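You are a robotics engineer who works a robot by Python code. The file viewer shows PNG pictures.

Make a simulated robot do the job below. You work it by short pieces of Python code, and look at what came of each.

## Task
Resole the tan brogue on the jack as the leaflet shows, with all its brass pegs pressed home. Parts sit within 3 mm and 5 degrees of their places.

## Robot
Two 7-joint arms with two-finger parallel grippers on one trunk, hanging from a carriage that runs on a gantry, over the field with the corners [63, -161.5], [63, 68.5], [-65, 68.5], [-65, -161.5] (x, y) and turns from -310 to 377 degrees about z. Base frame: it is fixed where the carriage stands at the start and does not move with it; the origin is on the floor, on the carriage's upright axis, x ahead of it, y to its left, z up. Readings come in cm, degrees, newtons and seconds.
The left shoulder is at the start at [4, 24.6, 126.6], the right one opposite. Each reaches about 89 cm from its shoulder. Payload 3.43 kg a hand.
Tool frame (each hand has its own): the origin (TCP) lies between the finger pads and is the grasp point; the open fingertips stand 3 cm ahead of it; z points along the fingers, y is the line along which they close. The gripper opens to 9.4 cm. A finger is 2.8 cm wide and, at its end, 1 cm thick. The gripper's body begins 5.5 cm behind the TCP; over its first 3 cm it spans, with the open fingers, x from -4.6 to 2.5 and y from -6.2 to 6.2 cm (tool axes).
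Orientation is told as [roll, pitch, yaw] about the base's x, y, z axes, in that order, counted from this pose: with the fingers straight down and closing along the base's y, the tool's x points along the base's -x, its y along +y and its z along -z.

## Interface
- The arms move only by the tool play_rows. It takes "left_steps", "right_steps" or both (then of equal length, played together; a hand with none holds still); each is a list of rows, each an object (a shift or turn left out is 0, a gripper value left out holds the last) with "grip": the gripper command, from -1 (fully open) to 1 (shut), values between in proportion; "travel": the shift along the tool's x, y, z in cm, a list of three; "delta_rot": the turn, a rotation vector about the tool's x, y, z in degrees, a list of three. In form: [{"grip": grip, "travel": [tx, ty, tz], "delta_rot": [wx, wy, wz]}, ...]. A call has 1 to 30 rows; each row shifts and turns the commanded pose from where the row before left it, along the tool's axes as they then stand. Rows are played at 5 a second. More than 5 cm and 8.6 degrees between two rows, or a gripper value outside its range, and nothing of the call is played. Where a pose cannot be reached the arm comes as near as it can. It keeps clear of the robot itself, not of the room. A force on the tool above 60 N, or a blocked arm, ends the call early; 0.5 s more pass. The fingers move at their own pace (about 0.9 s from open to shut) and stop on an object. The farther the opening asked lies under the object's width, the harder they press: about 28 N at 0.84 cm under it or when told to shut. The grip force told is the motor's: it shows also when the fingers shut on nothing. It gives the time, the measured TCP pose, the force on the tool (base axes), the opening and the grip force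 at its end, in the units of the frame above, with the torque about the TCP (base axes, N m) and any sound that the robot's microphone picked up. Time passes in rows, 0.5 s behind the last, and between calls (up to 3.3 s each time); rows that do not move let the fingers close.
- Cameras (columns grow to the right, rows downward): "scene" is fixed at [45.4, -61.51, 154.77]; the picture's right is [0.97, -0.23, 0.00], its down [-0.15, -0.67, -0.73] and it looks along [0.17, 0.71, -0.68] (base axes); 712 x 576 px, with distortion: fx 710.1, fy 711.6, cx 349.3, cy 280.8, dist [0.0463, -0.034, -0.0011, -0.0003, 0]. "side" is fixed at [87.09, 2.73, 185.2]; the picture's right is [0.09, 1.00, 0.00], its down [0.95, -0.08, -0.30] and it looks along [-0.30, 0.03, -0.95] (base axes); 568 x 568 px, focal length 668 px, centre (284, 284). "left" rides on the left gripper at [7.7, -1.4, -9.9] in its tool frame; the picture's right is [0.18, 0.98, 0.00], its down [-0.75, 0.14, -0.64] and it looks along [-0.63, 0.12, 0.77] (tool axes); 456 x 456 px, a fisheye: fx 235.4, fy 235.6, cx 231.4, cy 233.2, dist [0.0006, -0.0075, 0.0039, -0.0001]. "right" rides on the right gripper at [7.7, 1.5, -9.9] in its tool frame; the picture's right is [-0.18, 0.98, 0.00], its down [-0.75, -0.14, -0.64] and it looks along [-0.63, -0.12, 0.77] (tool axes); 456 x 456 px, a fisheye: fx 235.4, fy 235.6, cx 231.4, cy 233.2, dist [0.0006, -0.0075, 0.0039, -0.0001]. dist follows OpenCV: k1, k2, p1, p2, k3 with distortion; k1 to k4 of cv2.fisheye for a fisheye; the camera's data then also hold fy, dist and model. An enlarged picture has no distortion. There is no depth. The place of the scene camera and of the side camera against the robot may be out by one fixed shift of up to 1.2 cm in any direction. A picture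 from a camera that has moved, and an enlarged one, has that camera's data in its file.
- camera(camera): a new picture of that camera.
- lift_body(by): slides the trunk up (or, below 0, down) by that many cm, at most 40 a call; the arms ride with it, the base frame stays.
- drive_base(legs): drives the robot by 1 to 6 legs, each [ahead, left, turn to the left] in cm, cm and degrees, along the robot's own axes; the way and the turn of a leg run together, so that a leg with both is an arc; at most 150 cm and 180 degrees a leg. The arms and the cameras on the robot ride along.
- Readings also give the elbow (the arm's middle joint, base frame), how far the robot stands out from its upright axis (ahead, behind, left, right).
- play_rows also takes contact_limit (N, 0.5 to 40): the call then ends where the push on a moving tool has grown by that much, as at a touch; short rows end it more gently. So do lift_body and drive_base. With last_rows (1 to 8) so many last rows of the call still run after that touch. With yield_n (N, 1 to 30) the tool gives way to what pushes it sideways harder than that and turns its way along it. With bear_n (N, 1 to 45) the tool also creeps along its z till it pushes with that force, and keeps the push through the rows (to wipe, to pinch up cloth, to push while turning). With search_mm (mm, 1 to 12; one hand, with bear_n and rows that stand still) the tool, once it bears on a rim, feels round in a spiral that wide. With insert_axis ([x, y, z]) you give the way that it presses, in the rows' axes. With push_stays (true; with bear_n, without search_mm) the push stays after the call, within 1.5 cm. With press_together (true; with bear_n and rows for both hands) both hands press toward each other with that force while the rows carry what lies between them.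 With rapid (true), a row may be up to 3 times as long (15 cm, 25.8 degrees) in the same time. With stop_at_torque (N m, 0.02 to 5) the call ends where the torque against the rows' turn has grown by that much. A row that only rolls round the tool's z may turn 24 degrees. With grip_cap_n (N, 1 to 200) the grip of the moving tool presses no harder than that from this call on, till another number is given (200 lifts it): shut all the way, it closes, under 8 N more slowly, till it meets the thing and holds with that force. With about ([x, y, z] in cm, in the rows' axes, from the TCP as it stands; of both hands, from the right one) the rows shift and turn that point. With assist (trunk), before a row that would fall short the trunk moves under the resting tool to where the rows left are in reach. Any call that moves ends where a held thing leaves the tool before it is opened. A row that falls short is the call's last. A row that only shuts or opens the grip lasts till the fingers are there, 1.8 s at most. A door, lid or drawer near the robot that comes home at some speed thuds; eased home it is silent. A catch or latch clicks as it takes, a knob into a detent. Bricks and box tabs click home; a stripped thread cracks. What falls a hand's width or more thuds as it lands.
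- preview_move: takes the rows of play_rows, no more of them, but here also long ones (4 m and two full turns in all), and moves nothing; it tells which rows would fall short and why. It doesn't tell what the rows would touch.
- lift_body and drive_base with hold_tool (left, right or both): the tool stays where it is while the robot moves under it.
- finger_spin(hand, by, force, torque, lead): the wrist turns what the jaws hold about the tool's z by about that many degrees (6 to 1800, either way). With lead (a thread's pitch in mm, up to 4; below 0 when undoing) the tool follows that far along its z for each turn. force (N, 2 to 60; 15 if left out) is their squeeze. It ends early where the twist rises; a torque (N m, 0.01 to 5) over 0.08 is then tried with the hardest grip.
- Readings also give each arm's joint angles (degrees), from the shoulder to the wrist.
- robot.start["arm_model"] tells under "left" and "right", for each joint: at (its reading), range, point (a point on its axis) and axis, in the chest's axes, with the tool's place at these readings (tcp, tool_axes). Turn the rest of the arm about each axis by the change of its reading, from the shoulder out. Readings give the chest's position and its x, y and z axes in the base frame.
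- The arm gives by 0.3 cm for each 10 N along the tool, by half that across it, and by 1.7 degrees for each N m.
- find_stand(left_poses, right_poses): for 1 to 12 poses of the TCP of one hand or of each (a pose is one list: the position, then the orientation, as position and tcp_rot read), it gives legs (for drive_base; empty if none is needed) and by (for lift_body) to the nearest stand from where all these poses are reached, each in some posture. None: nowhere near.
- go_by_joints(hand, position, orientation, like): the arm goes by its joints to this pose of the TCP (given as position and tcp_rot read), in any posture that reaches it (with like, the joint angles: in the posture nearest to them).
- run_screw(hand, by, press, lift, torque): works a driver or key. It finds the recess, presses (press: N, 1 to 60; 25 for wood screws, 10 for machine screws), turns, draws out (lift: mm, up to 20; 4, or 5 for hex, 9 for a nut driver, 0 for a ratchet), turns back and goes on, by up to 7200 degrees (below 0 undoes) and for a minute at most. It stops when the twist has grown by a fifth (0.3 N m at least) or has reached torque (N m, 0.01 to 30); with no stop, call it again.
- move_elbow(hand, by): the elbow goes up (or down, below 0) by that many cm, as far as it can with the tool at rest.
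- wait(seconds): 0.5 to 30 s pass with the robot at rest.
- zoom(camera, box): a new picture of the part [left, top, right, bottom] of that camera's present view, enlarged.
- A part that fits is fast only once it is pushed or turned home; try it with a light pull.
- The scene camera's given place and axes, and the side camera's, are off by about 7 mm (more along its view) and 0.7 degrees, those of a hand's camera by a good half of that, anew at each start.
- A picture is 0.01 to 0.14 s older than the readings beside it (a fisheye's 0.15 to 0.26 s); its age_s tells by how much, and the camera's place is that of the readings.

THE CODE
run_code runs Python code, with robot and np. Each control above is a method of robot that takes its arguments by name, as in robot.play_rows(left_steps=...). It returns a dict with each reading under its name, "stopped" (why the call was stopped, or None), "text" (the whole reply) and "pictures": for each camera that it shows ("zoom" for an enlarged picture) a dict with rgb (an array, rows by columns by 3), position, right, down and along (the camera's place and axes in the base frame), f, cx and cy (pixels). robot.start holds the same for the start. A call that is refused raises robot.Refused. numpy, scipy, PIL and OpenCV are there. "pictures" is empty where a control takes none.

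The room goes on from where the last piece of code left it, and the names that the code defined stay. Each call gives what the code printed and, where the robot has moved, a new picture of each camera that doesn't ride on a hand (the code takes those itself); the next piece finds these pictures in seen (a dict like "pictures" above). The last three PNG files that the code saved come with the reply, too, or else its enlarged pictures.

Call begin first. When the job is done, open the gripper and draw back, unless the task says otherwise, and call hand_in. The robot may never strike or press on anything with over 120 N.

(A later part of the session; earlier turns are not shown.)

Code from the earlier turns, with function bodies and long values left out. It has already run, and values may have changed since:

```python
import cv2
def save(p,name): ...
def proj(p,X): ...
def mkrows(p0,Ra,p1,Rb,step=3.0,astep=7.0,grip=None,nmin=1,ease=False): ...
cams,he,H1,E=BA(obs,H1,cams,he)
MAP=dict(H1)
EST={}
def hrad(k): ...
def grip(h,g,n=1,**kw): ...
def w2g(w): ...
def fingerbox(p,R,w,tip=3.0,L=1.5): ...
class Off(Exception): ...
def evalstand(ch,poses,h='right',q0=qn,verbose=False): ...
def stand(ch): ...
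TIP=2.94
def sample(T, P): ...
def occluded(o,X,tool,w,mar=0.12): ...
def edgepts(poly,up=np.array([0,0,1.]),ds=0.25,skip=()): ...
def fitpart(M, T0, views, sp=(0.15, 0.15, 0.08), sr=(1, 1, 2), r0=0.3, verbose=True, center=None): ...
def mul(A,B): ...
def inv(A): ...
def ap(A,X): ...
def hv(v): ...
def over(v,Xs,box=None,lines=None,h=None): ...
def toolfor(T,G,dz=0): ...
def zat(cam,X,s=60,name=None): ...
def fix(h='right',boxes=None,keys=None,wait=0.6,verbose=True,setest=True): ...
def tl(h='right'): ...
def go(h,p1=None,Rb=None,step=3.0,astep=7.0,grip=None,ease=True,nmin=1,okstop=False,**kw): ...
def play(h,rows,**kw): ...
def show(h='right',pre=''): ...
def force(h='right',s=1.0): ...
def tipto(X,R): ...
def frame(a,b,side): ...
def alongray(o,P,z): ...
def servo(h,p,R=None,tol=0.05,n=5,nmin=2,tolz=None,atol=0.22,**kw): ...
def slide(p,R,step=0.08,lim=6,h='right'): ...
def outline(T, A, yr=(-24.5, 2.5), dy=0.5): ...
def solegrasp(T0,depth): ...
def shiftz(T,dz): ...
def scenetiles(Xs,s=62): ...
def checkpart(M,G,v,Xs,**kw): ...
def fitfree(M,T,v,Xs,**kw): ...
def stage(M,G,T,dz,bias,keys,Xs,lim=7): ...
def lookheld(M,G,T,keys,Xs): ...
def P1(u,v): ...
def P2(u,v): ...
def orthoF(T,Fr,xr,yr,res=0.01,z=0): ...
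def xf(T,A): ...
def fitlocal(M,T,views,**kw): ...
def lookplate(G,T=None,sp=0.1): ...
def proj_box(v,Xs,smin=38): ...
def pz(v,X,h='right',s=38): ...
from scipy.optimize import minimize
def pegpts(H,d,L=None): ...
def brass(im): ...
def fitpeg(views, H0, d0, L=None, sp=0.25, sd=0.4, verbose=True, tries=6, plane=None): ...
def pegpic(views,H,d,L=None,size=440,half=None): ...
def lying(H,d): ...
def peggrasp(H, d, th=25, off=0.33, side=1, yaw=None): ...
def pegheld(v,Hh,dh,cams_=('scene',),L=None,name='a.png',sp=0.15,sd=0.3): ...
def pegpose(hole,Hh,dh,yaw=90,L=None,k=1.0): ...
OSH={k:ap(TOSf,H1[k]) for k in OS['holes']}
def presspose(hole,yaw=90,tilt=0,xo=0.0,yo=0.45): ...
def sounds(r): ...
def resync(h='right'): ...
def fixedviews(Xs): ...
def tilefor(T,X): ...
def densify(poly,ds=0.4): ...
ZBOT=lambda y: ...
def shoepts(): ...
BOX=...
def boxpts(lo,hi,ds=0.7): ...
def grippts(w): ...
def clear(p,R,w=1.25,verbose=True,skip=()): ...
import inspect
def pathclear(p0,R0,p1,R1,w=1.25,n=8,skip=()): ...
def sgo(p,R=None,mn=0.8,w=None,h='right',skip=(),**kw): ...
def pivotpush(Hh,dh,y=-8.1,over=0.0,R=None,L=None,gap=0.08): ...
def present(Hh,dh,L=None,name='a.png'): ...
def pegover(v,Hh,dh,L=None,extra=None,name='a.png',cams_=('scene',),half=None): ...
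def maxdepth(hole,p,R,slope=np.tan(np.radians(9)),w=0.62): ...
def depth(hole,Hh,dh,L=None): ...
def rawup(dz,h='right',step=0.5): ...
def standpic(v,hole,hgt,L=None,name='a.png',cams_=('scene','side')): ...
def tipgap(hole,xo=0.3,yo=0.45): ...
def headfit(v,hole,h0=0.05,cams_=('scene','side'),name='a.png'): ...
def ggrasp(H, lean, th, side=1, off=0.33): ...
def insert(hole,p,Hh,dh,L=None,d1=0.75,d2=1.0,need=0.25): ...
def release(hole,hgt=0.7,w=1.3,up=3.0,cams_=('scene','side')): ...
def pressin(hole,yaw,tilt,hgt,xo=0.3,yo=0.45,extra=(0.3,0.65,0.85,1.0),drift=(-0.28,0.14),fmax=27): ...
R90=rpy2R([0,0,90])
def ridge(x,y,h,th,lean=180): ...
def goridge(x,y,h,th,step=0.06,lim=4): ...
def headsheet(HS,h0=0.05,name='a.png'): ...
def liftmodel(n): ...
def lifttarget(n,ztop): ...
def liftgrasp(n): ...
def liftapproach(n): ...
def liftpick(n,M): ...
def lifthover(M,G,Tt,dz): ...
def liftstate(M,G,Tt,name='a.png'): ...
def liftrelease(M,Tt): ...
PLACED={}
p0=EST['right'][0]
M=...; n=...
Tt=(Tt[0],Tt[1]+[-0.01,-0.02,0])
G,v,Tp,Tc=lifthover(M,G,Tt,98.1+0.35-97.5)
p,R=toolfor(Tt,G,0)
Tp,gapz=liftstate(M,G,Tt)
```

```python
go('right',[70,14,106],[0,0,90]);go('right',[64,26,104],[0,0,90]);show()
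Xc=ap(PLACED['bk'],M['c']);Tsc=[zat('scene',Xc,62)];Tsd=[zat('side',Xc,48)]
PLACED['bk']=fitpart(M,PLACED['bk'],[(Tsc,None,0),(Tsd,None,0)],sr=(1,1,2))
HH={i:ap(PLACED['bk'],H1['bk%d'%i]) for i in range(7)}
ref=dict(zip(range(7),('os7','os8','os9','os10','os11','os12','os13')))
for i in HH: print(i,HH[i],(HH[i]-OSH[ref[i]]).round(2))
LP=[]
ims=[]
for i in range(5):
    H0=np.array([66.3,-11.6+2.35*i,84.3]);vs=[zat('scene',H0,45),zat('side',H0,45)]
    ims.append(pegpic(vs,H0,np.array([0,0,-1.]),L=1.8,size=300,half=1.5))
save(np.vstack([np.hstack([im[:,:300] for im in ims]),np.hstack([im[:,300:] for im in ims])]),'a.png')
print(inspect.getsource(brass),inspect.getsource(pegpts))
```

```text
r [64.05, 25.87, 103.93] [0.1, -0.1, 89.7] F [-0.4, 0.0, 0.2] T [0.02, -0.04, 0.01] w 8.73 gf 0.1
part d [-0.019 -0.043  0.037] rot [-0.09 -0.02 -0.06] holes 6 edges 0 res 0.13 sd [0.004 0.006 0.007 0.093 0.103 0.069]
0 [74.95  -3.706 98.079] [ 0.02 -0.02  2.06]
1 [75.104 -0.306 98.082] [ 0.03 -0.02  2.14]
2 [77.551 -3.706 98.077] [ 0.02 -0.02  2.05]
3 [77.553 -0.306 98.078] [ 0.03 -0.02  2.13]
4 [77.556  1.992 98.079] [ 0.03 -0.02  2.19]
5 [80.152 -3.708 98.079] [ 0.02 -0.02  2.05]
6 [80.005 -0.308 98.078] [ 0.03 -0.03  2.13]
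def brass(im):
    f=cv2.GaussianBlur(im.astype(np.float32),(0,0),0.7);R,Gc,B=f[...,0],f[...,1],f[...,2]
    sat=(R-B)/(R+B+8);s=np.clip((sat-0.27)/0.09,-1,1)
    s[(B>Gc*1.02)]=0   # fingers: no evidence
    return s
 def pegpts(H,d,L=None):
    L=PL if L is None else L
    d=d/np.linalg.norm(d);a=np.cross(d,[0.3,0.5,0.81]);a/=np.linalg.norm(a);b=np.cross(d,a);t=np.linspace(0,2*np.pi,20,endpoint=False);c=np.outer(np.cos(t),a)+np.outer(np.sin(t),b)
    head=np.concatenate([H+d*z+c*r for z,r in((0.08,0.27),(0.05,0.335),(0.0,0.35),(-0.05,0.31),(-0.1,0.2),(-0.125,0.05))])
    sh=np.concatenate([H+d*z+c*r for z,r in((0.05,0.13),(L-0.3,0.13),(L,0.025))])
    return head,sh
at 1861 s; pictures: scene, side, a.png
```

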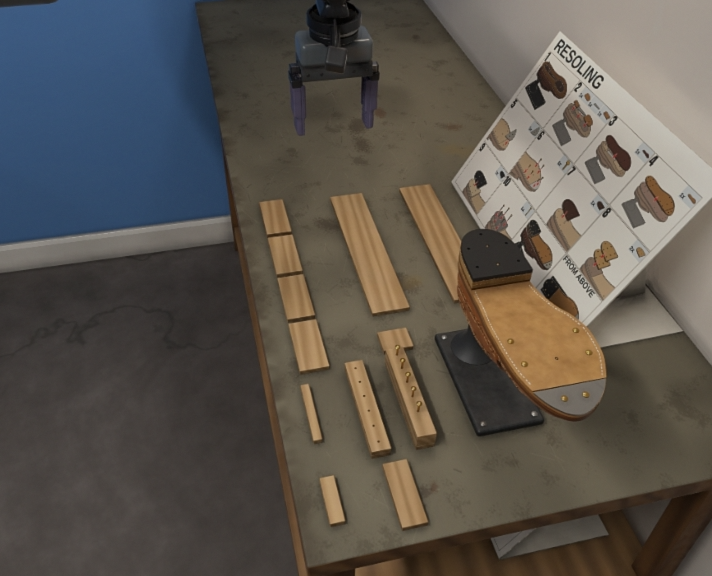

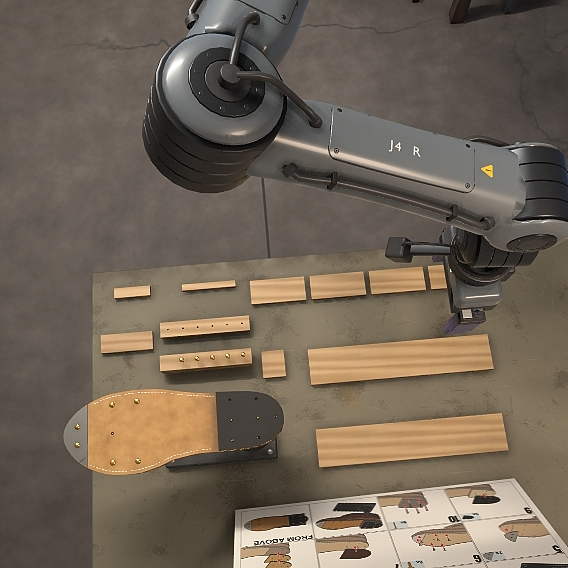

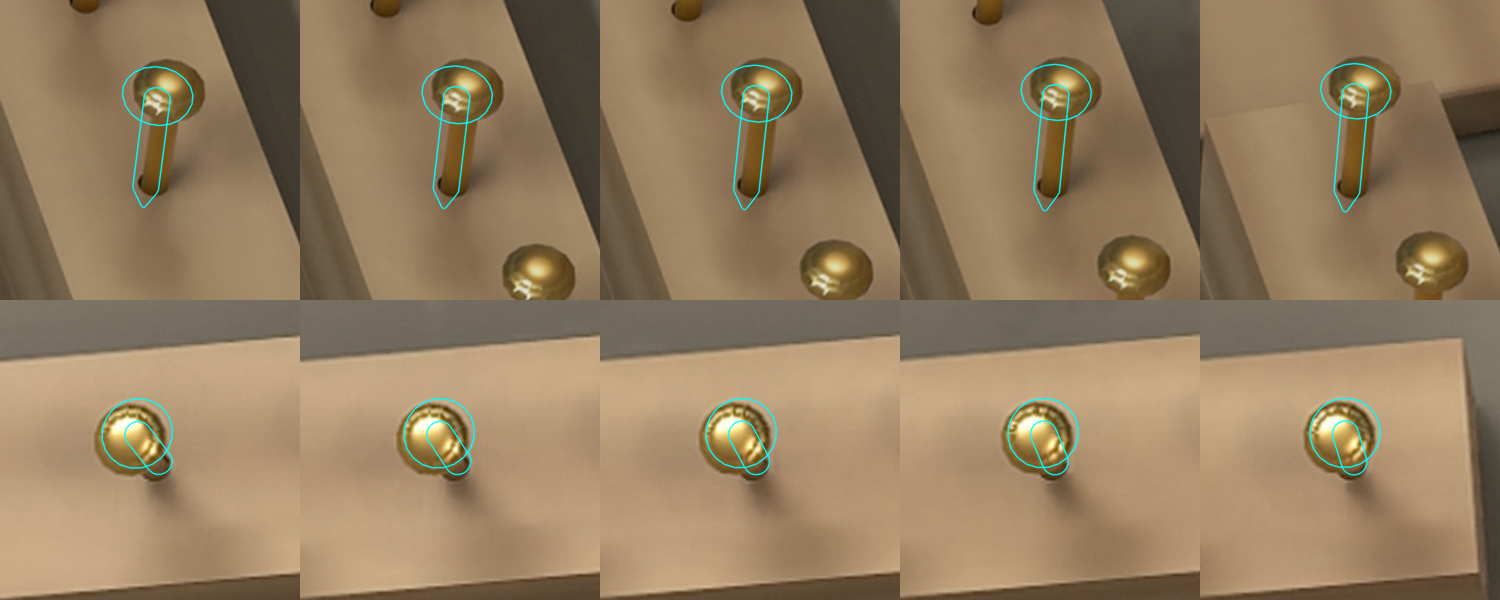

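```python
for i in (0,1,4,5,6): MAP['bk%d'%i]=HH[i].copy()
def headtri(H0):
    # edge fit of the head's outline in both fixed views
    vs=[zat('scene',H0,45),zat('side',H0,45)];dn=np.array([0,0,-1.]);D=[]
    for p in vs:
        f=cv2.GaussianBlur(p['rgb'].astype(np.float32),(0,0),1.0);g=np.sqrt(sum(cv2.Sobel(f[...,c],cv2.CV_32F,1,0)**2+cv2.Sobel(f[...,c],cv2.CV_32F,0,1)**2 for c in range(3)))
        D.append((p,np.minimum(g,np.percentile(g,99))))
    def cost(x):
        t=0
        for p,g in D:
            q=proj(p,pegpts(H0+x[:3],dn,2)[0]);hl=cv2.convexHull(q.astype(np.float32))[:,0];c=hl.mean(0);hl=c+(hl-c)*1.02
            P=np.concatenate([hl+(np.roll(hl,1,0)-hl)*s for s in (0,0.33,0.66)]).astype(np.float32)
            t-=cv2.remap(g,P[None,:,0].copy(),P[None,:,1].copy(),cv2.INTER_LINEAR).mean()
        return t
    s=minimize(cost,np.zeros(3),method='Nelder-Mead',options=dict(initial_simplex=np.vstack([np.zeros(3),np.eye(3)*0.04]),xatol=0.003))
    return H0+s.x
LP=[headtri(np.array([66.39,-11.66+2.35*i,84.42])) for i in range(5)];print(np.array(LP))
BOX['lifts']=([53.5,-0.5,80],[57.7,38.2,80.9]);BOX['blk2']=([65.1,-15.2,80],[67.65,-1.04,82.9])
def longgrasp(H): return H-R90@[0.8,0,2.6],R90
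def longapproach(H):
    pg,Rg=longgrasp(H);grip('right',w2g(1.4),n=3,grip_cap_n=200)
    go('right',[64,pg[1]+1,100],Rg);go('right',pg+[0,0,3],Rg);fix(verbose=False)
    v=servo('right',pg+[0,0,0.9],Rg,tol=0.06,nmin=2,n=4,tolz=0.1,atol=0.4)
    r,F=slide(pg,EST['right'][1],step=0.1,lim=2.5)
    v=fix(wait=0);hz=ap(inv(tl()),H);print('head in tool',hz)
    vs=[pz(v,H),zat('scene',H,45)];save(pegpic(vs,H,np.array([0,0,-1.]),L=1.8,size=550,half=2),'a.png')
    return v,hz
k=4;H=LP[k];v,hz=longapproach(H)
```

```text
[[ 66.384 -11.656  84.443]
 [ 66.377  -9.305  84.437]
 [ 66.373  -6.955  84.443]
 [ 66.372  -4.606  84.434]
 [ 66.367  -2.258  84.432]]
servo 4 at [66.293 -1.51  87.941] [ 0.3   0.12 89.72] err [-0.075 -0.052  0.009] [-0.11  0.3  -0.28] cmd err [-0.019 -0.011  0.001] n 6
slide: z left 0.00 F [ 0.2  0.  -0.7] T [-0.01 -0.02  0.03]
fix [66.394 -1.494 86.957] [ 0.269  0.092 89.716] n 6 e 0.27 sd 0.013 vs read [-0.073 -0.01  -0.017] vs est [ 0.027 -0.036 -0.075] [ 0.02 -0.03 -0.  ]
head in tool [0.76  0.011 2.526]
at 1879 s; pictures: scene, side, a.png
```

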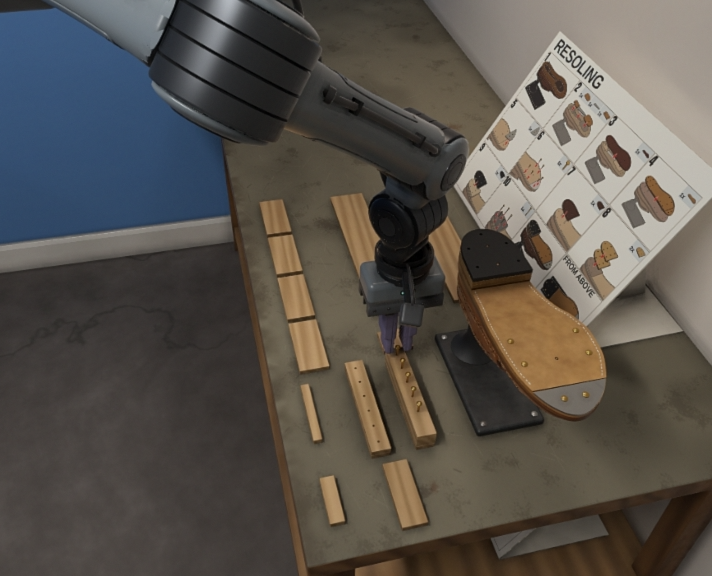

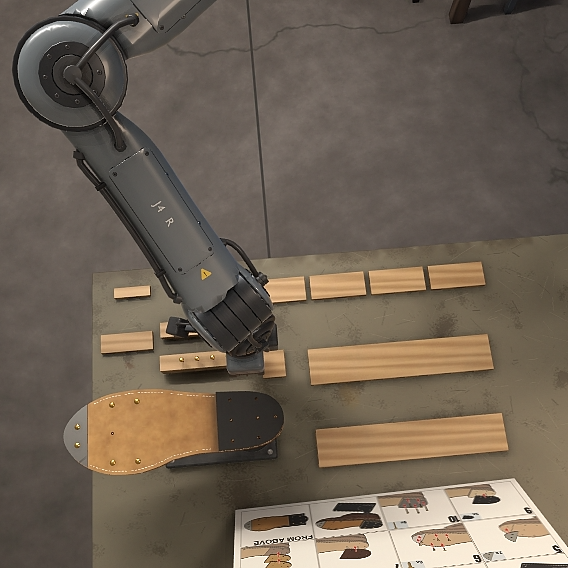

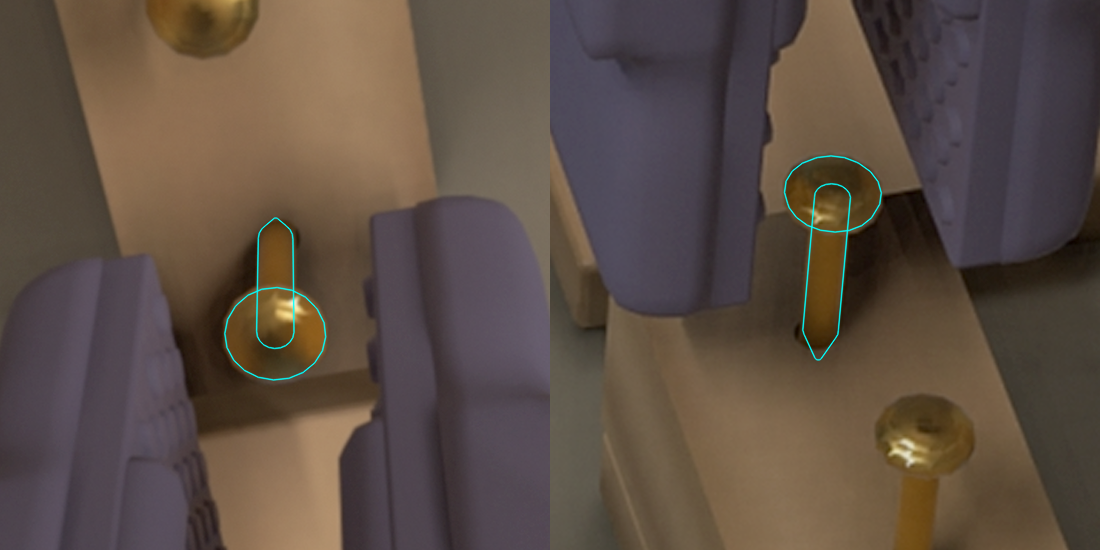

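```python
def longpick(hz,L,name='a.png'):
    grip('right',1,grip_cap_n=12);grip('right',1,n=4);show()
    r=go('right',EST['right'][0]+[0,0,3.6],step=0.15,ease=False,contact_limit=8,okstop=True);show()
    if r['stopped']: raise Off('peg sticks')
    go('right',[58.3,-3.0,96.5],R90,step=2);v=fix(verbose=False)
    Hh,dh=pegheld(v,hz*[1,0,1],np.array([0,0,1.]),L=L,name=name,sp=0.1,sd=0.15)
    return v,Hh,dh
v,Hh,dh=longpick(hz,3.4)
```

```text
r [66.41, -1.45, 86.86] [0.3, 0.1, 89.7] F [0.7, -0.5, -0.2] T [0.01, 0.01, 0.0] w 0.62 gf 11.6
 r [66.41, -1.52, 90.64] [0.3, 0.1, 89.7] F [0.5, 0.3, -0.1] T [0.02, 0.01, 0.02] w 0.62 gf 12.0
in hand: head [0.737 0.004 2.571] dir [ 0.019 -0.005  1.   ] pivot 1.1 side -0.3 tip world [58.184 -3.861 90.436]
at 1889 s; pictures: scene, side, a.png
```

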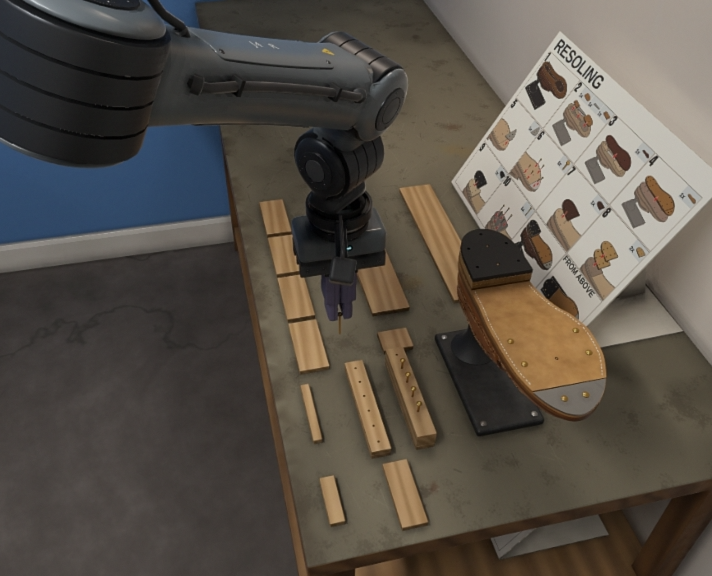

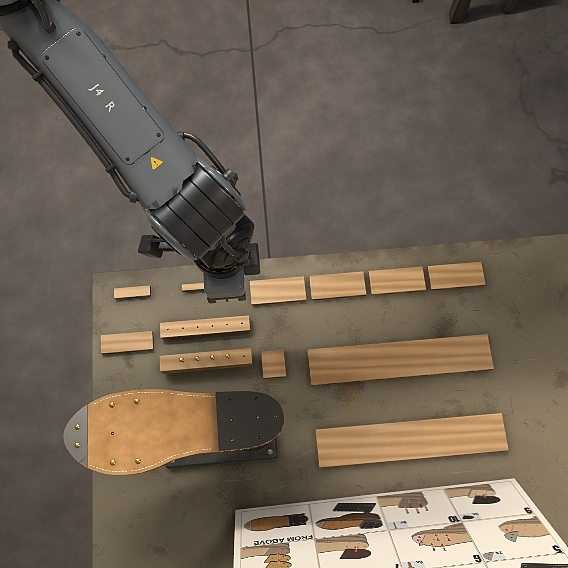

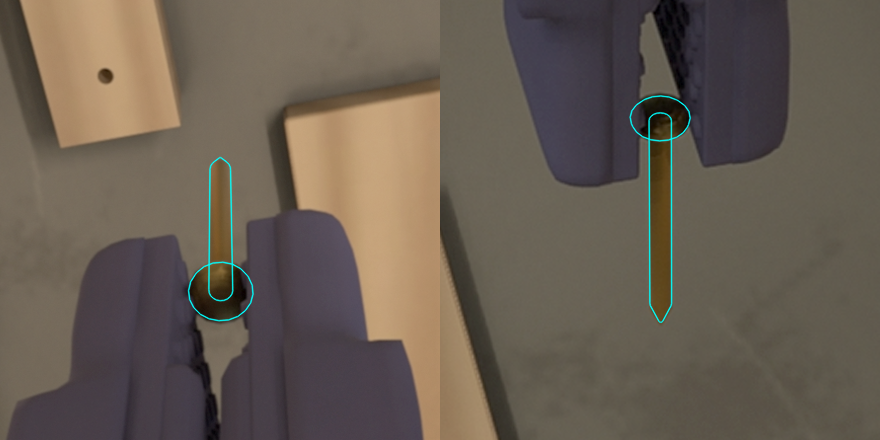

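```python
go('right',[60.3,-4.5,96.5],[0,0,0]);v=fix()
T=tl();H_=ap(T,Hh);d_=T[0]@dh;vs=[pz(v,H_+d_*1.7),zat('scene',H_+d_*1.7,45)]
def pl(H,d): return 0.02*((ap(inv(T),H)[1])/0.03)**2+0.02*((ap(inv(T),H)[2]-2.54)/0.05)**2
for L in (3.2,3.3,3.4,3.5,3.6):
    H2,d2=fitpeg(vs,H_,d_,L=L,sp=0.1,sd=0.15,plane=pl,tries=3);print('    ',L,ap(inv(T),H2),T[0].T@d2,'tip in tool',ap(inv(T),H2+d2*L))
H2,d2=fitpeg(vs,H_,d_,L=3.4,sp=0.1,sd=0.15,plane=pl,tries=3);save(pegpic(vs,H2,d2,L=3.4,size=700),'a.png')
```

```text
fix [60.292 -4.616 96.632] [ 0.164 -0.24   0.059] n 6 e 0.29 sd 0.025 vs read [ 0.037 -0.051 -0.031] vs est [-0.008 -0.116  0.132] [ 0.16 -0.24  0.06]
peg H [59.586 -4.613 94.075] d [-0.01  -0.006 -1.   ] tip [59.554 -4.633 90.875] score 0.42 moved [ 0.02  -0.007  0.018]
     3.2 [ 0.717 -0.004  2.553] [ 0.014 -0.009  1.   ] tip in tool [ 0.763 -0.033  5.753]
peg H [59.586 -4.611 94.076] d [-0.01  -0.007 -1.   ] tip [59.554 -4.633 90.776] score 0.43 moved [ 0.02  -0.005  0.018]
     3.3 [ 0.717 -0.002  2.553] [ 0.014 -0.01   1.   ] tip in tool [ 0.763 -0.034  5.852]
peg H [59.582 -4.613 94.08 ] d [-0.008 -0.005 -1.   ] tip [59.556 -4.63  90.68 ] score 0.45 moved [ 0.016 -0.007  0.022]
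     3.4 [ 0.721 -0.004  2.549] [ 0.012 -0.008  1.   ] tip in tool [ 0.761 -0.03   5.948]
peg H [59.572 -4.611 94.082] d [-0.002 -0.006 -1.   ] tip [59.564 -4.631 90.582] score 0.46 moved [ 0.006 -0.006  0.025]
     3.5 [ 0.731 -0.002  2.546] [ 0.007 -0.009  1.   ] tip in tool [ 0.754 -0.032  6.046]
peg H [59.561 -4.613 94.1  ] d [ 0.004 -0.002 -1.   ] tip [59.574 -4.62  90.5  ] score 0.46 moved [-0.006 -0.007  0.042]
     3.6 [ 0.742 -0.004  2.529] [ 0.    -0.005  1.   ] tip in tool [ 0.744 -0.021  6.129]
peg H [59.582 -4.613 94.08 ] d [-0.008 -0.005 -1.   ] tip [59.556 -4.63  90.68 ] score 0.45 moved [ 0.016 -0.007  0.022]
at 1894 s; pictures: scene, side, a.png
```

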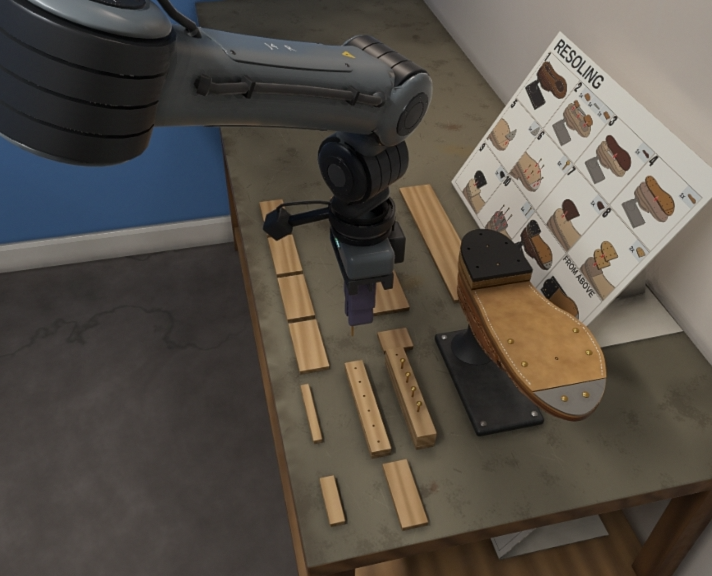

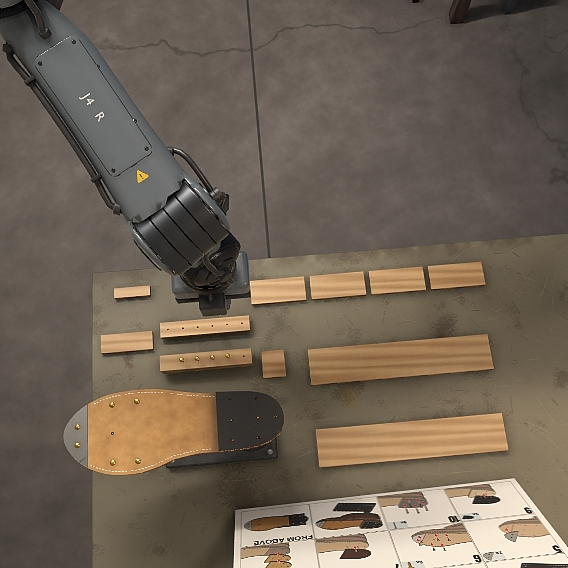

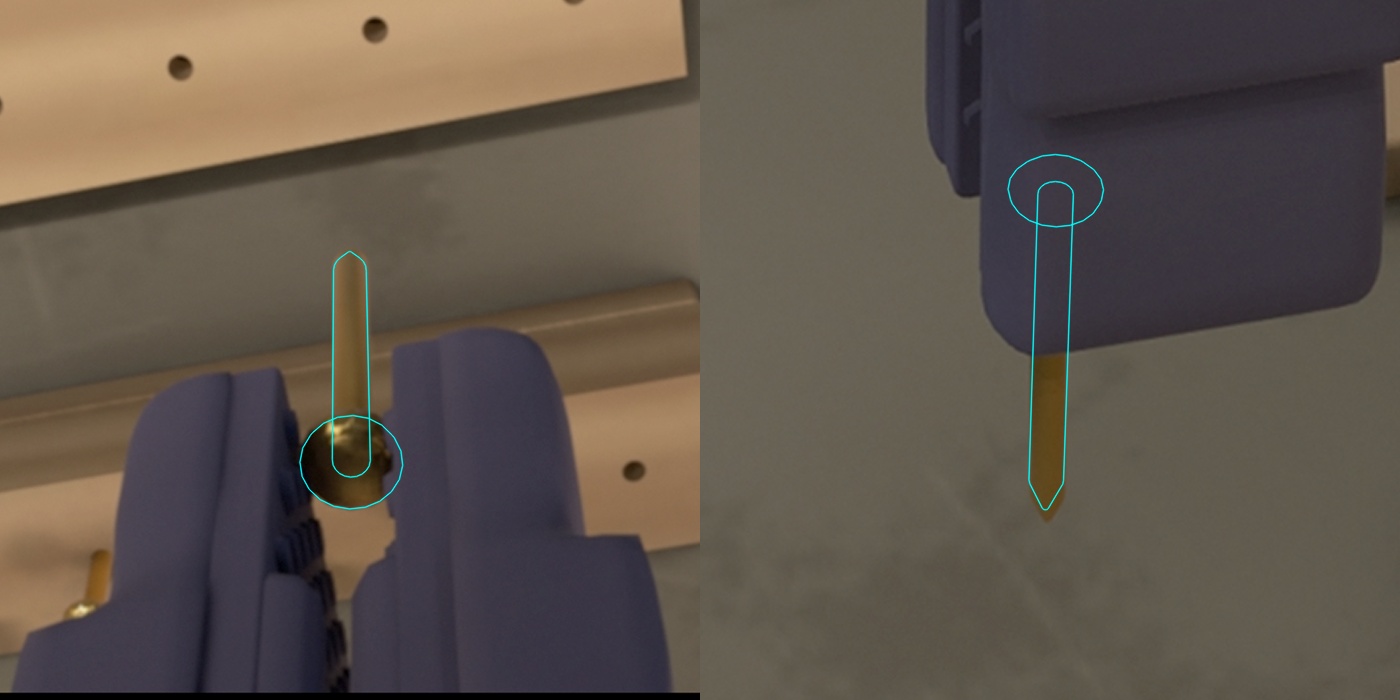

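```python
LL=3.55
Hh,dh=pegheld(v,np.array([0.737,0,2.535]),np.array([0,0,1.]),L=LL,name=None,sp=0.05,sd=0.1)
def longaim(i,Hh,dh):
    hole=HH[i].copy();p,Rr=pegpose(hole,Hh,dh,yaw=90,L=LL)
    go('right',[66,-2,108.5],[0,0,70]);go('right',p+[0,0,2.5],Rr);fix(verbose=False)
    v=servo('right',p+[0,0,0.35],Rr,tol=0.04,nmin=3,n=8,tolz=0.1);show()
    MAP.pop('bk%d'%i,None)
    vs=pegover(v,Hh,dh,L=LL,extra=[hole],half=2.3);return hole,p,v
hole,p,v=longaim(4,Hh,dh)
```

```text
in hand: head [ 0.737 -0.002  2.528] dir [ 0.003 -0.007  1.   ] pivot 0.2 side -0.4 tip world [59.57  -4.625 90.551]
servo 6 at [ 77.602   2.702 104.522] [ 0.51 -0.16 90.18] err [ 0.03  -0.019  0.013] [-0.01  0.11  0.18] cmd err [ 0.008 -0.009 -0.   ] n 8
 r [77.56, 2.69, 104.49] [0.6, -0.1, 90.2] F [-0.6, 0.1, 0.0] T [0.03, -0.02, -0.02] w 0.62 gf 12.3
at 1910 s; pictures: scene, side, a.png
```

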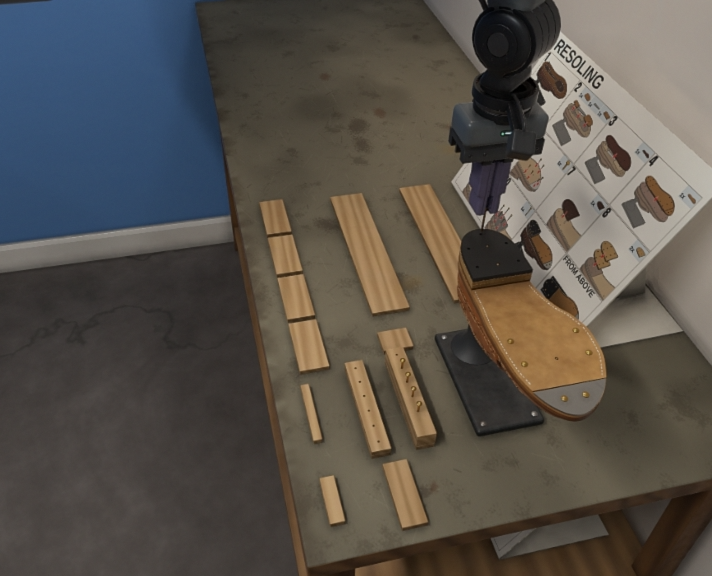

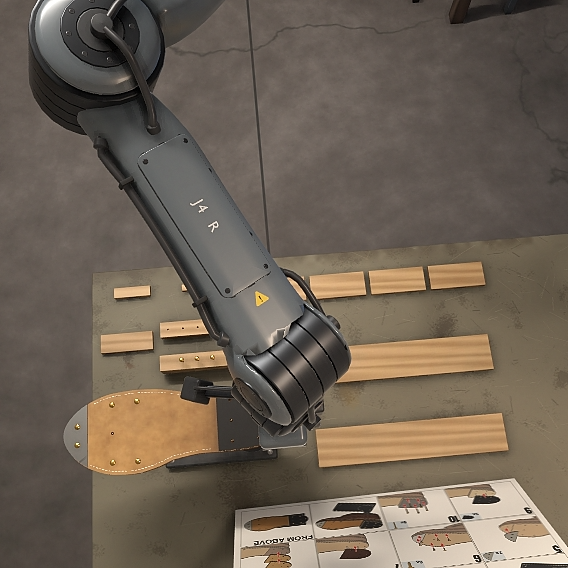

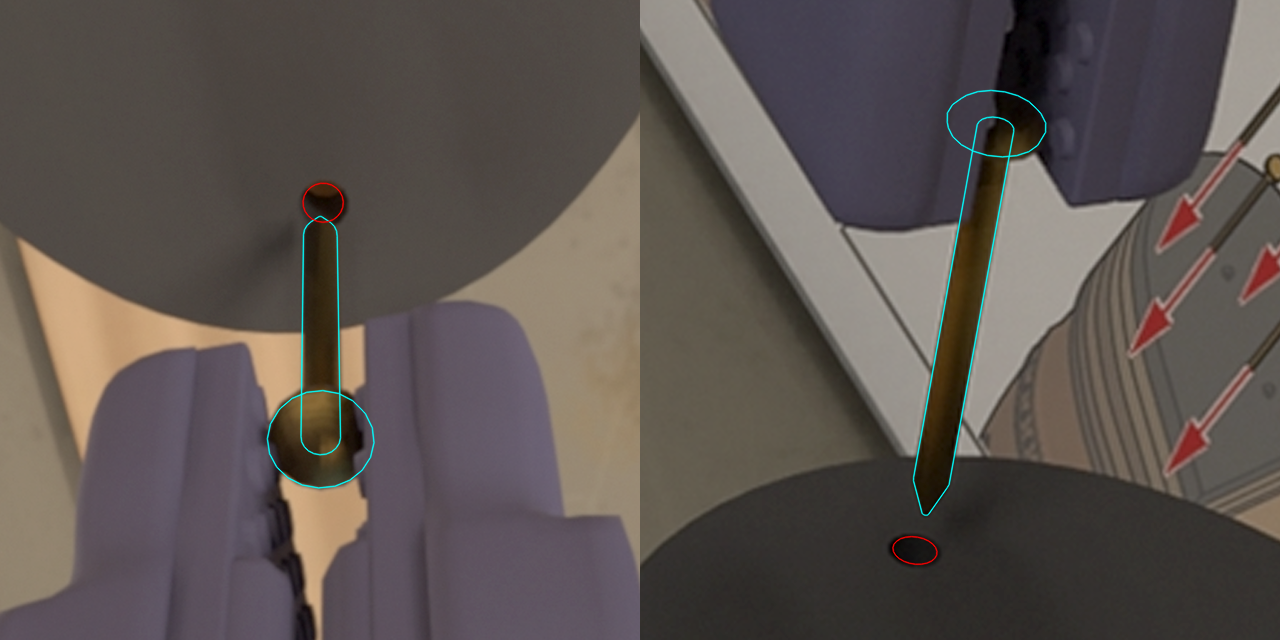

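```python
r,F=slide(p-[0,0,2.9],EST['right'][1],step=0.08,lim=4)
v=fix(setest=False,wait=0,verbose=False);print('depth',depth(hole,Hh,dh,LL));show()
vs=pegover(v,Hh,dh,L=LL,extra=[hole],half=2.3)
```

```text
STOPPED stopped in row 26 (right hand): the force on the tool changed by as much as was asked; the comm
slide: z left 1.51 F [-0.8  0.6  0.8] T [0.03 0.   0.01]
depth (np.float64(1.37), array([ 0.06, -0.03]))
 r [77.7, 2.68, 102.75] [0.6, -0.2, 90.2] F [-0.8, 0.6, 0.8] T [0.03, 0.0, 0.01] w 0.62 gf 11.9
at 1916 s; pictures: scene, side, a.png
```

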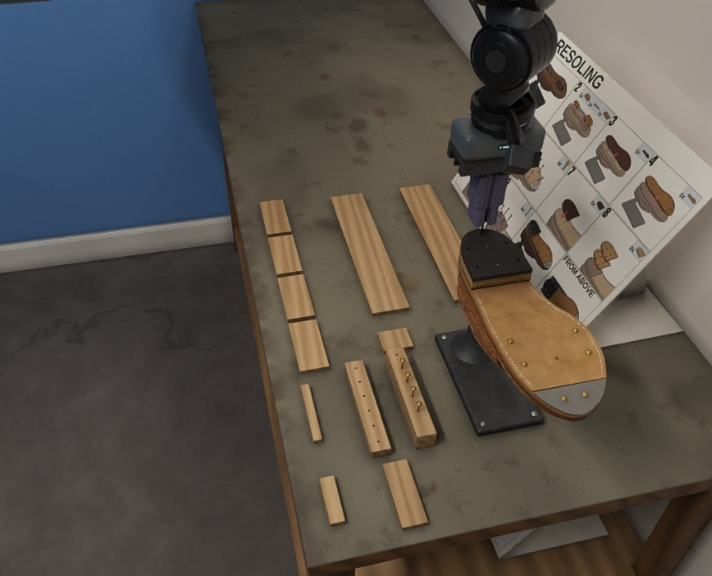

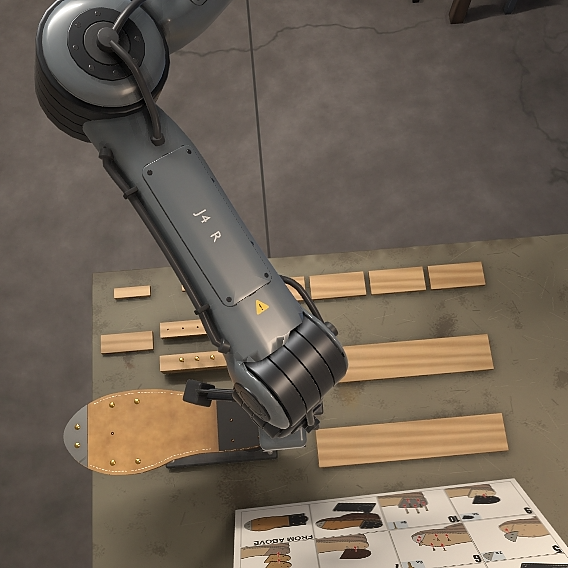

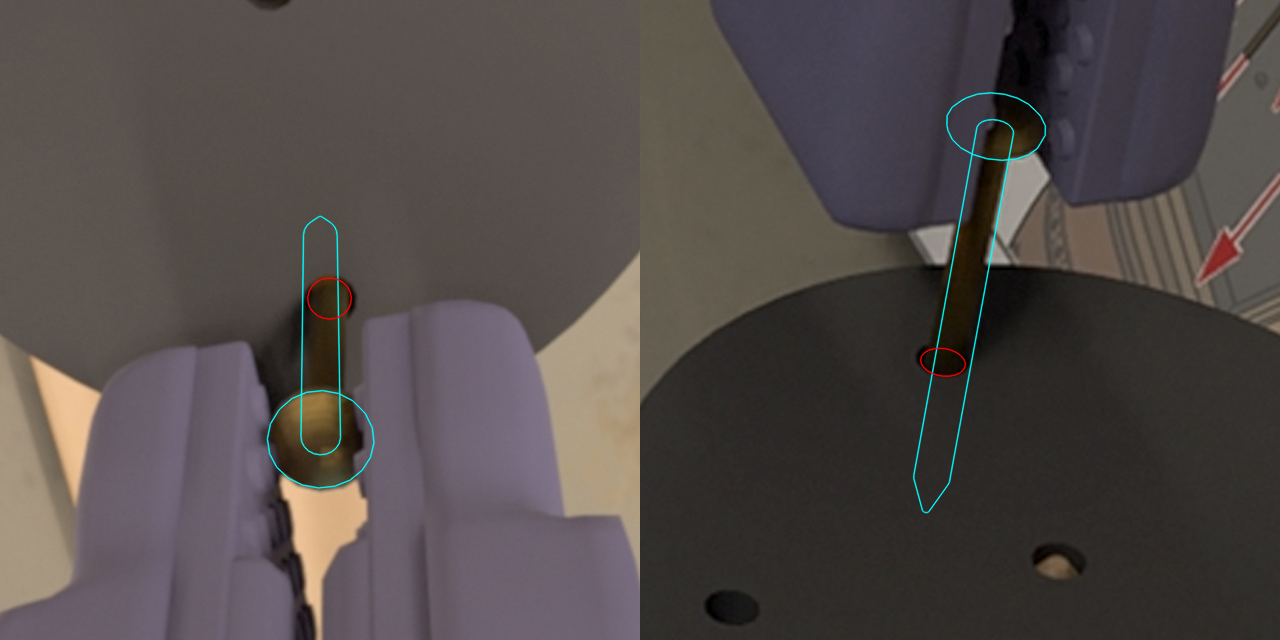

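```python
r,F=slide(p-[0.02,0,2.25],EST['right'][1],step=0.06,lim=10)
v=fix(setest=False,wait=0,verbose=False);print('depth',depth(hole,Hh,dh,LL));show()
vs=pegover(v,Hh,dh,L=LL,extra=[hole],half=2.3)
```

```text
slide: z left 0.00 F [-0.7  0.   4.8] T [-0.03  0.01 -0.02]
depth (np.float64(1.97), array([ 0.15, -0.05]))
 r [77.74, 2.65, 102.17] [0.3, 0.0, 90.1] F [-0.7, 0.0, 4.8] T [-0.03, 0.01, -0.02] w 0.62 gf 12.0
at 1920 s; pictures: scene, side, a.png
```

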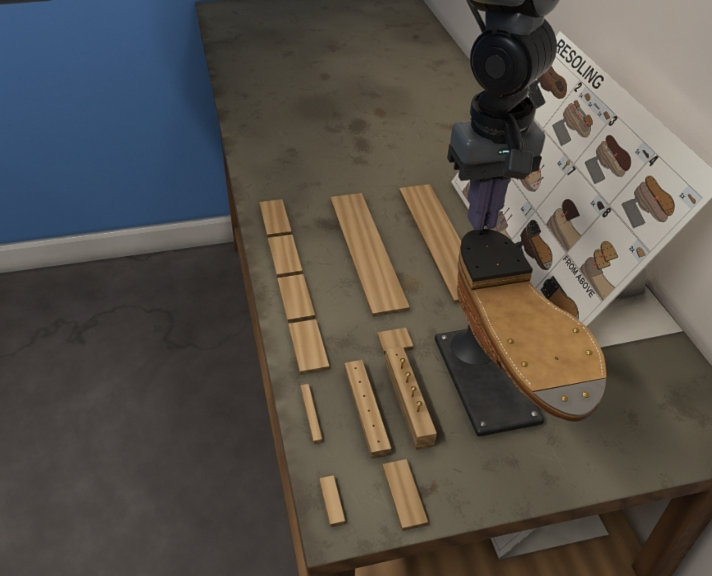

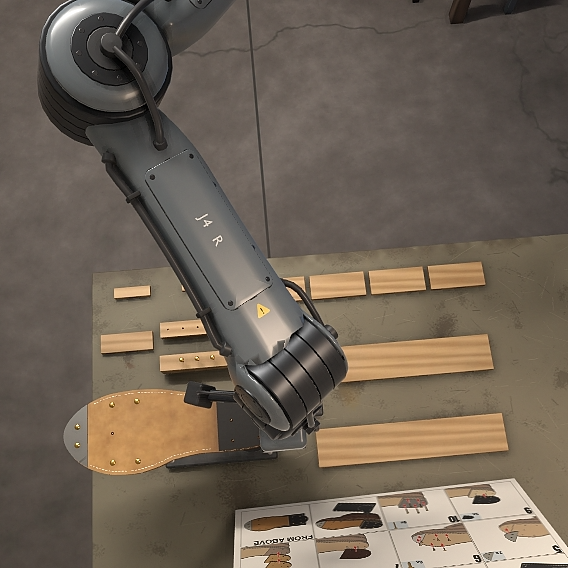

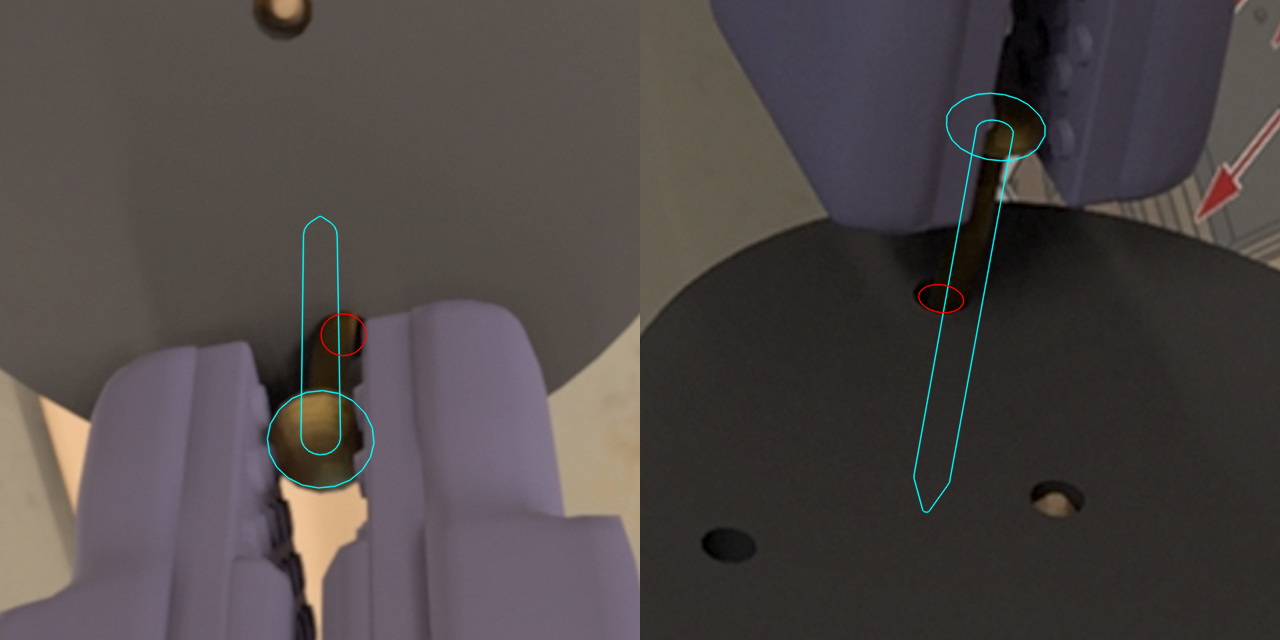

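```python
def pushon(hole,p,Hh,dh,targets=(2.55,3.0)):
    for t in targets:
        e=(ap(tl(),Hh)-hole)[:2];p0=EST['right'][0]
        r,F=slide([p0[0]-0.7*e[0],p0[1]-0.7*e[1],p[2]-t],EST['right'][1],step=0.06,lim=10)
        v=fix(setest=False,wait=0,verbose=False);print('depth',depth(hole,Hh,dh,LL),'head off',(ap(tl(),Hh)-hole)[:2],'tips',tipgap(hole))
        if r['stopped'] or F[2]>11: break
    return v
v=pushon(hole,p,Hh,dh);show()
vs=pegover(v,Hh,dh,L=LL,extra=[hole],half=2.3)
```

```text
slide: z left 0.00 F [0.3 0.1 5.2] T [-0.09 -0.02 -0.02]
depth (np.float64(2.08), array([-0.01,  0.03])) head off [-0.011  0.035] tips 1.063
slide: z left 0.00 F [-0.5  0.7  8.2] T [-0.09  0.   -0.06]
depth (np.float64(2.7), array([0.07, 0.03])) head off [0.07  0.034] tips 0.441
 r [77.61, 2.78, 101.35] [0.3, 0.0, 90.2] F [-0.5, 0.7, 8.2] T [-0.09, 0.0, -0.06] w 0.6 gf 12.0
at 1926 s; pictures: scene, side, a.png
```

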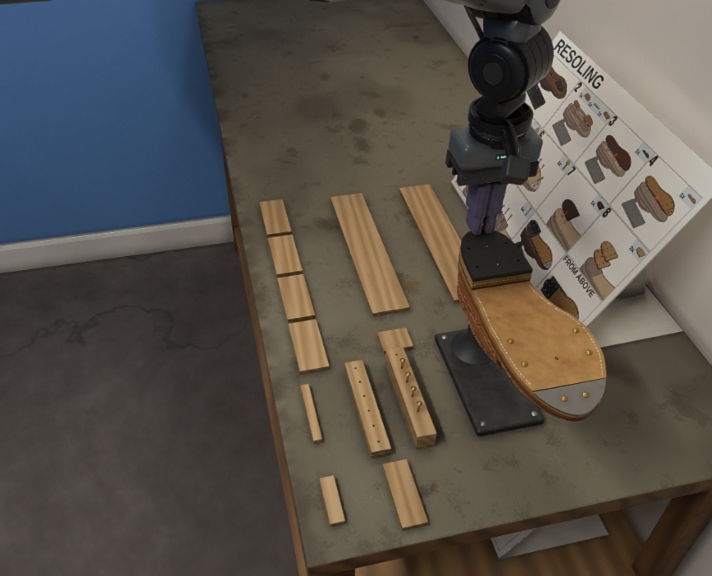

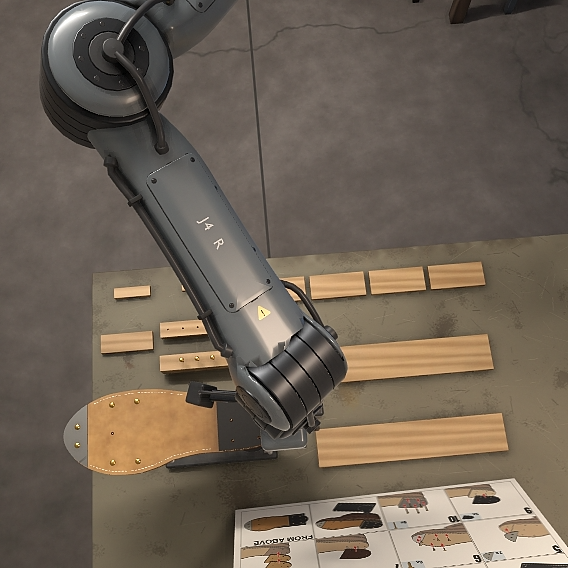

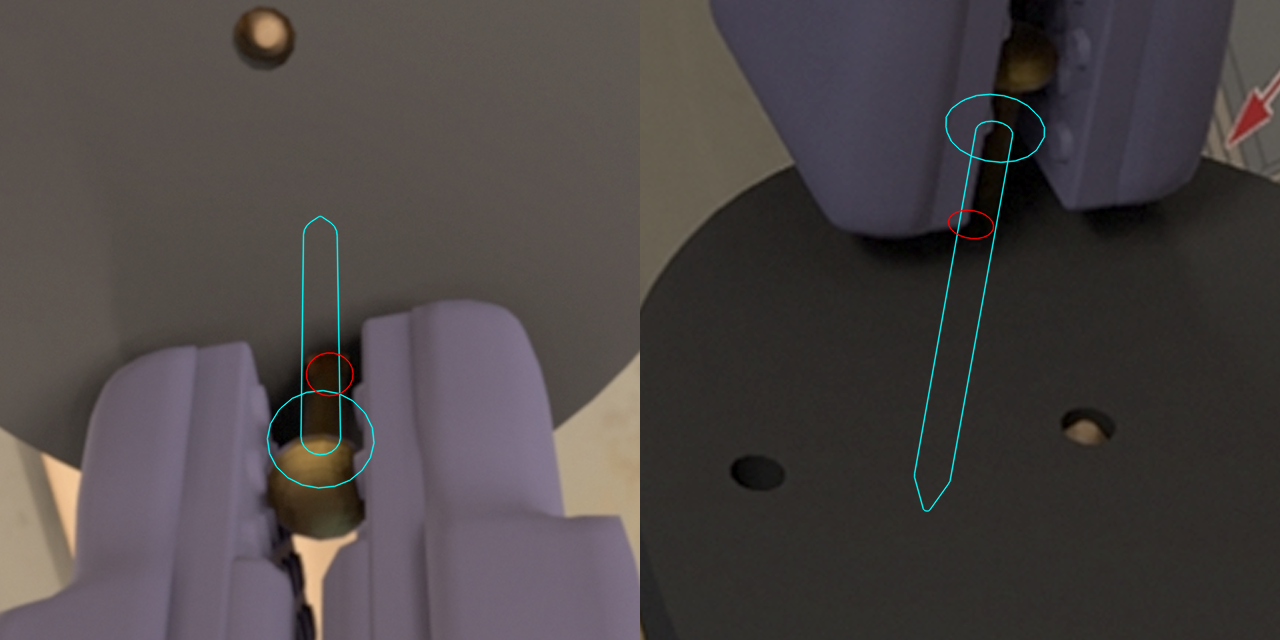

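```python
v,vs=release(hole,hgt=1.55,cams_=('scene',),up=3.5)
```

```text
[0.6 0.7 3. ]
 r [77.55, 2.77, 101.35] [0.4, -0.3, 90.2] F [-0.7, -0.6, 0.0] T [-0.03, -0.02, 0.0] w 1.32 gf 0.0
at 1931 s; pictures: scene, side, a.png
```

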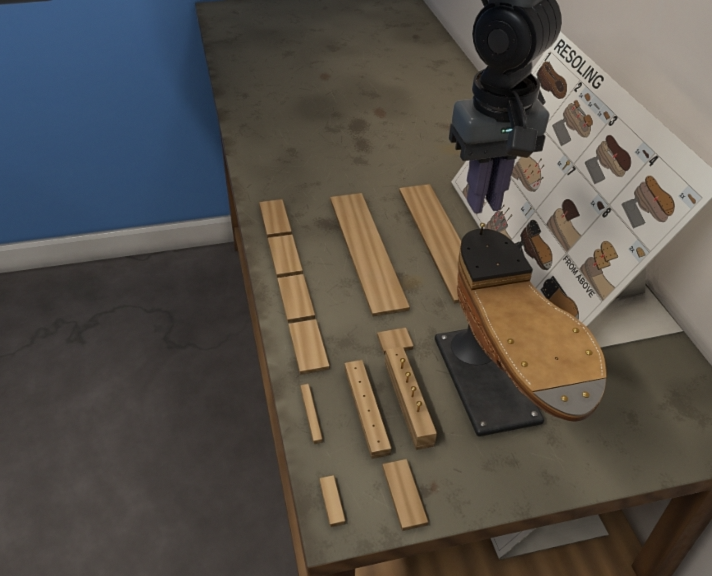

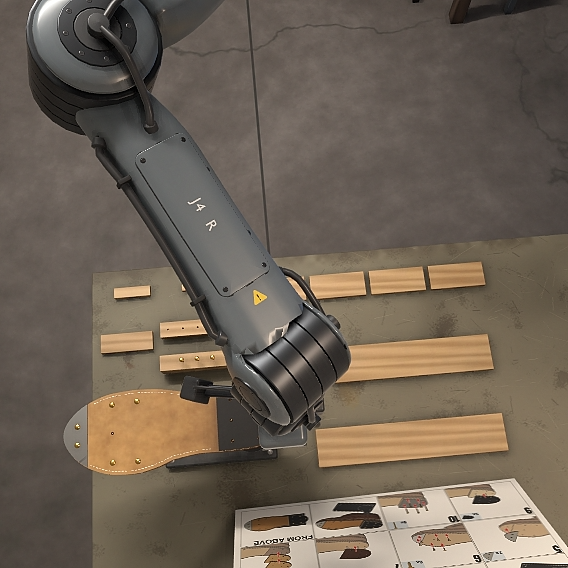

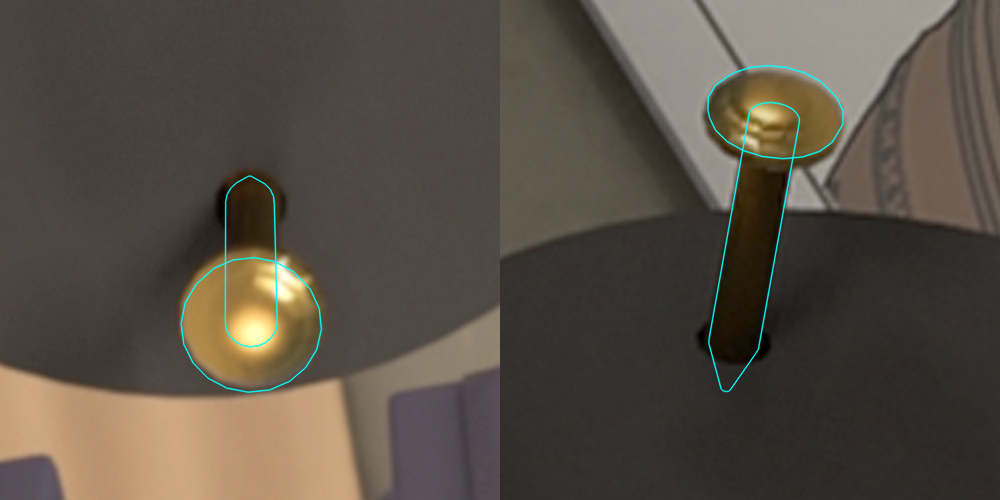

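```python
def presslong(hole,hgt=1.62,xo=0.3,yo=0.45,fmax=30,cmds=(1.1,0.6,0.1,-0.35,-0.7,-0.95,-1.15),lift=True):
    pq,Rq=presspose(hole,yaw=90,tilt=0,xo=xo,yo=yo)
    grip('right',1,grip_cap_n=200);grip('right',1,n=3)
    go('right',pq+[0,0,hgt+1.2],Rq,step=1);fix(verbose=False)
    servo('right',pq+[0,0,hgt+0.4],Rq,tol=0.06,nmin=1,n=3,tolz=0.1,atol=0.6)
    Rq=EST['right'][1];off=np.zeros(2);F=np.zeros(3)
    for c in cmds:
        off-=np.clip(F[:2]*-0.012,-0.1,0.1)
        p0=EST['right'][0];p1=pq+np.r_[off,c]
        r=play('right',mkrows(p0,Rq,p1,Rq,0.08),contact_limit=25);EST['right']=(p1,Rq)
        F,T=force();v=fix(setest=False,wait=0,verbose=False);g=tipgap(hole,xo,yo);print('cmd',c,'F',F,'gap',g,'xy',(ap(tl(),[xo,yo,TIP])-hole)[:2])
        if r['stopped'] or F[2]>fmax: break
    if lift: rawup(5.0);resync();v=fix(verbose=False)
    return v
v=presslong(hole,lift=False)
zat('scene',hole,50,'a.png')
```

```text
servo 3 at [ 78.009   2.239 103.069] [-0.09 -0.17 90.17] err [ 0.004 -0.053  0.029] [ 0.17 -0.09  0.17] cmd err [ 0.001 -0.014  0.007] n 8
cmd 1.1 F [-0.7  1.4 10.1] gap 1.615 xy [0.218 0.048]
cmd 0.6 F [-0.8  1.  11.9] gap 1.117 xy [0.156 0.043]
cmd 0.1 F [-1.8  0.1 12. ] gap 0.649 xy [0.167 0.088]
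cmd -0.35 F [-0.5  0.4 10. ] gap 0.153 xy [0.077 0.084]
cmd -0.7 F [-3.2  1.8 16.6] gap 0.121 xy [0.106 0.097]
cmd -0.95 F [-4.4  1.1 21.2] gap 0.103 xy [0.133 0.096]
cmd -1.15 F [-3.4  0.7 26. ] gap 0.104 xy [0.141 0.09 ]
at 1957 s; pictures: scene, side, a.png
```

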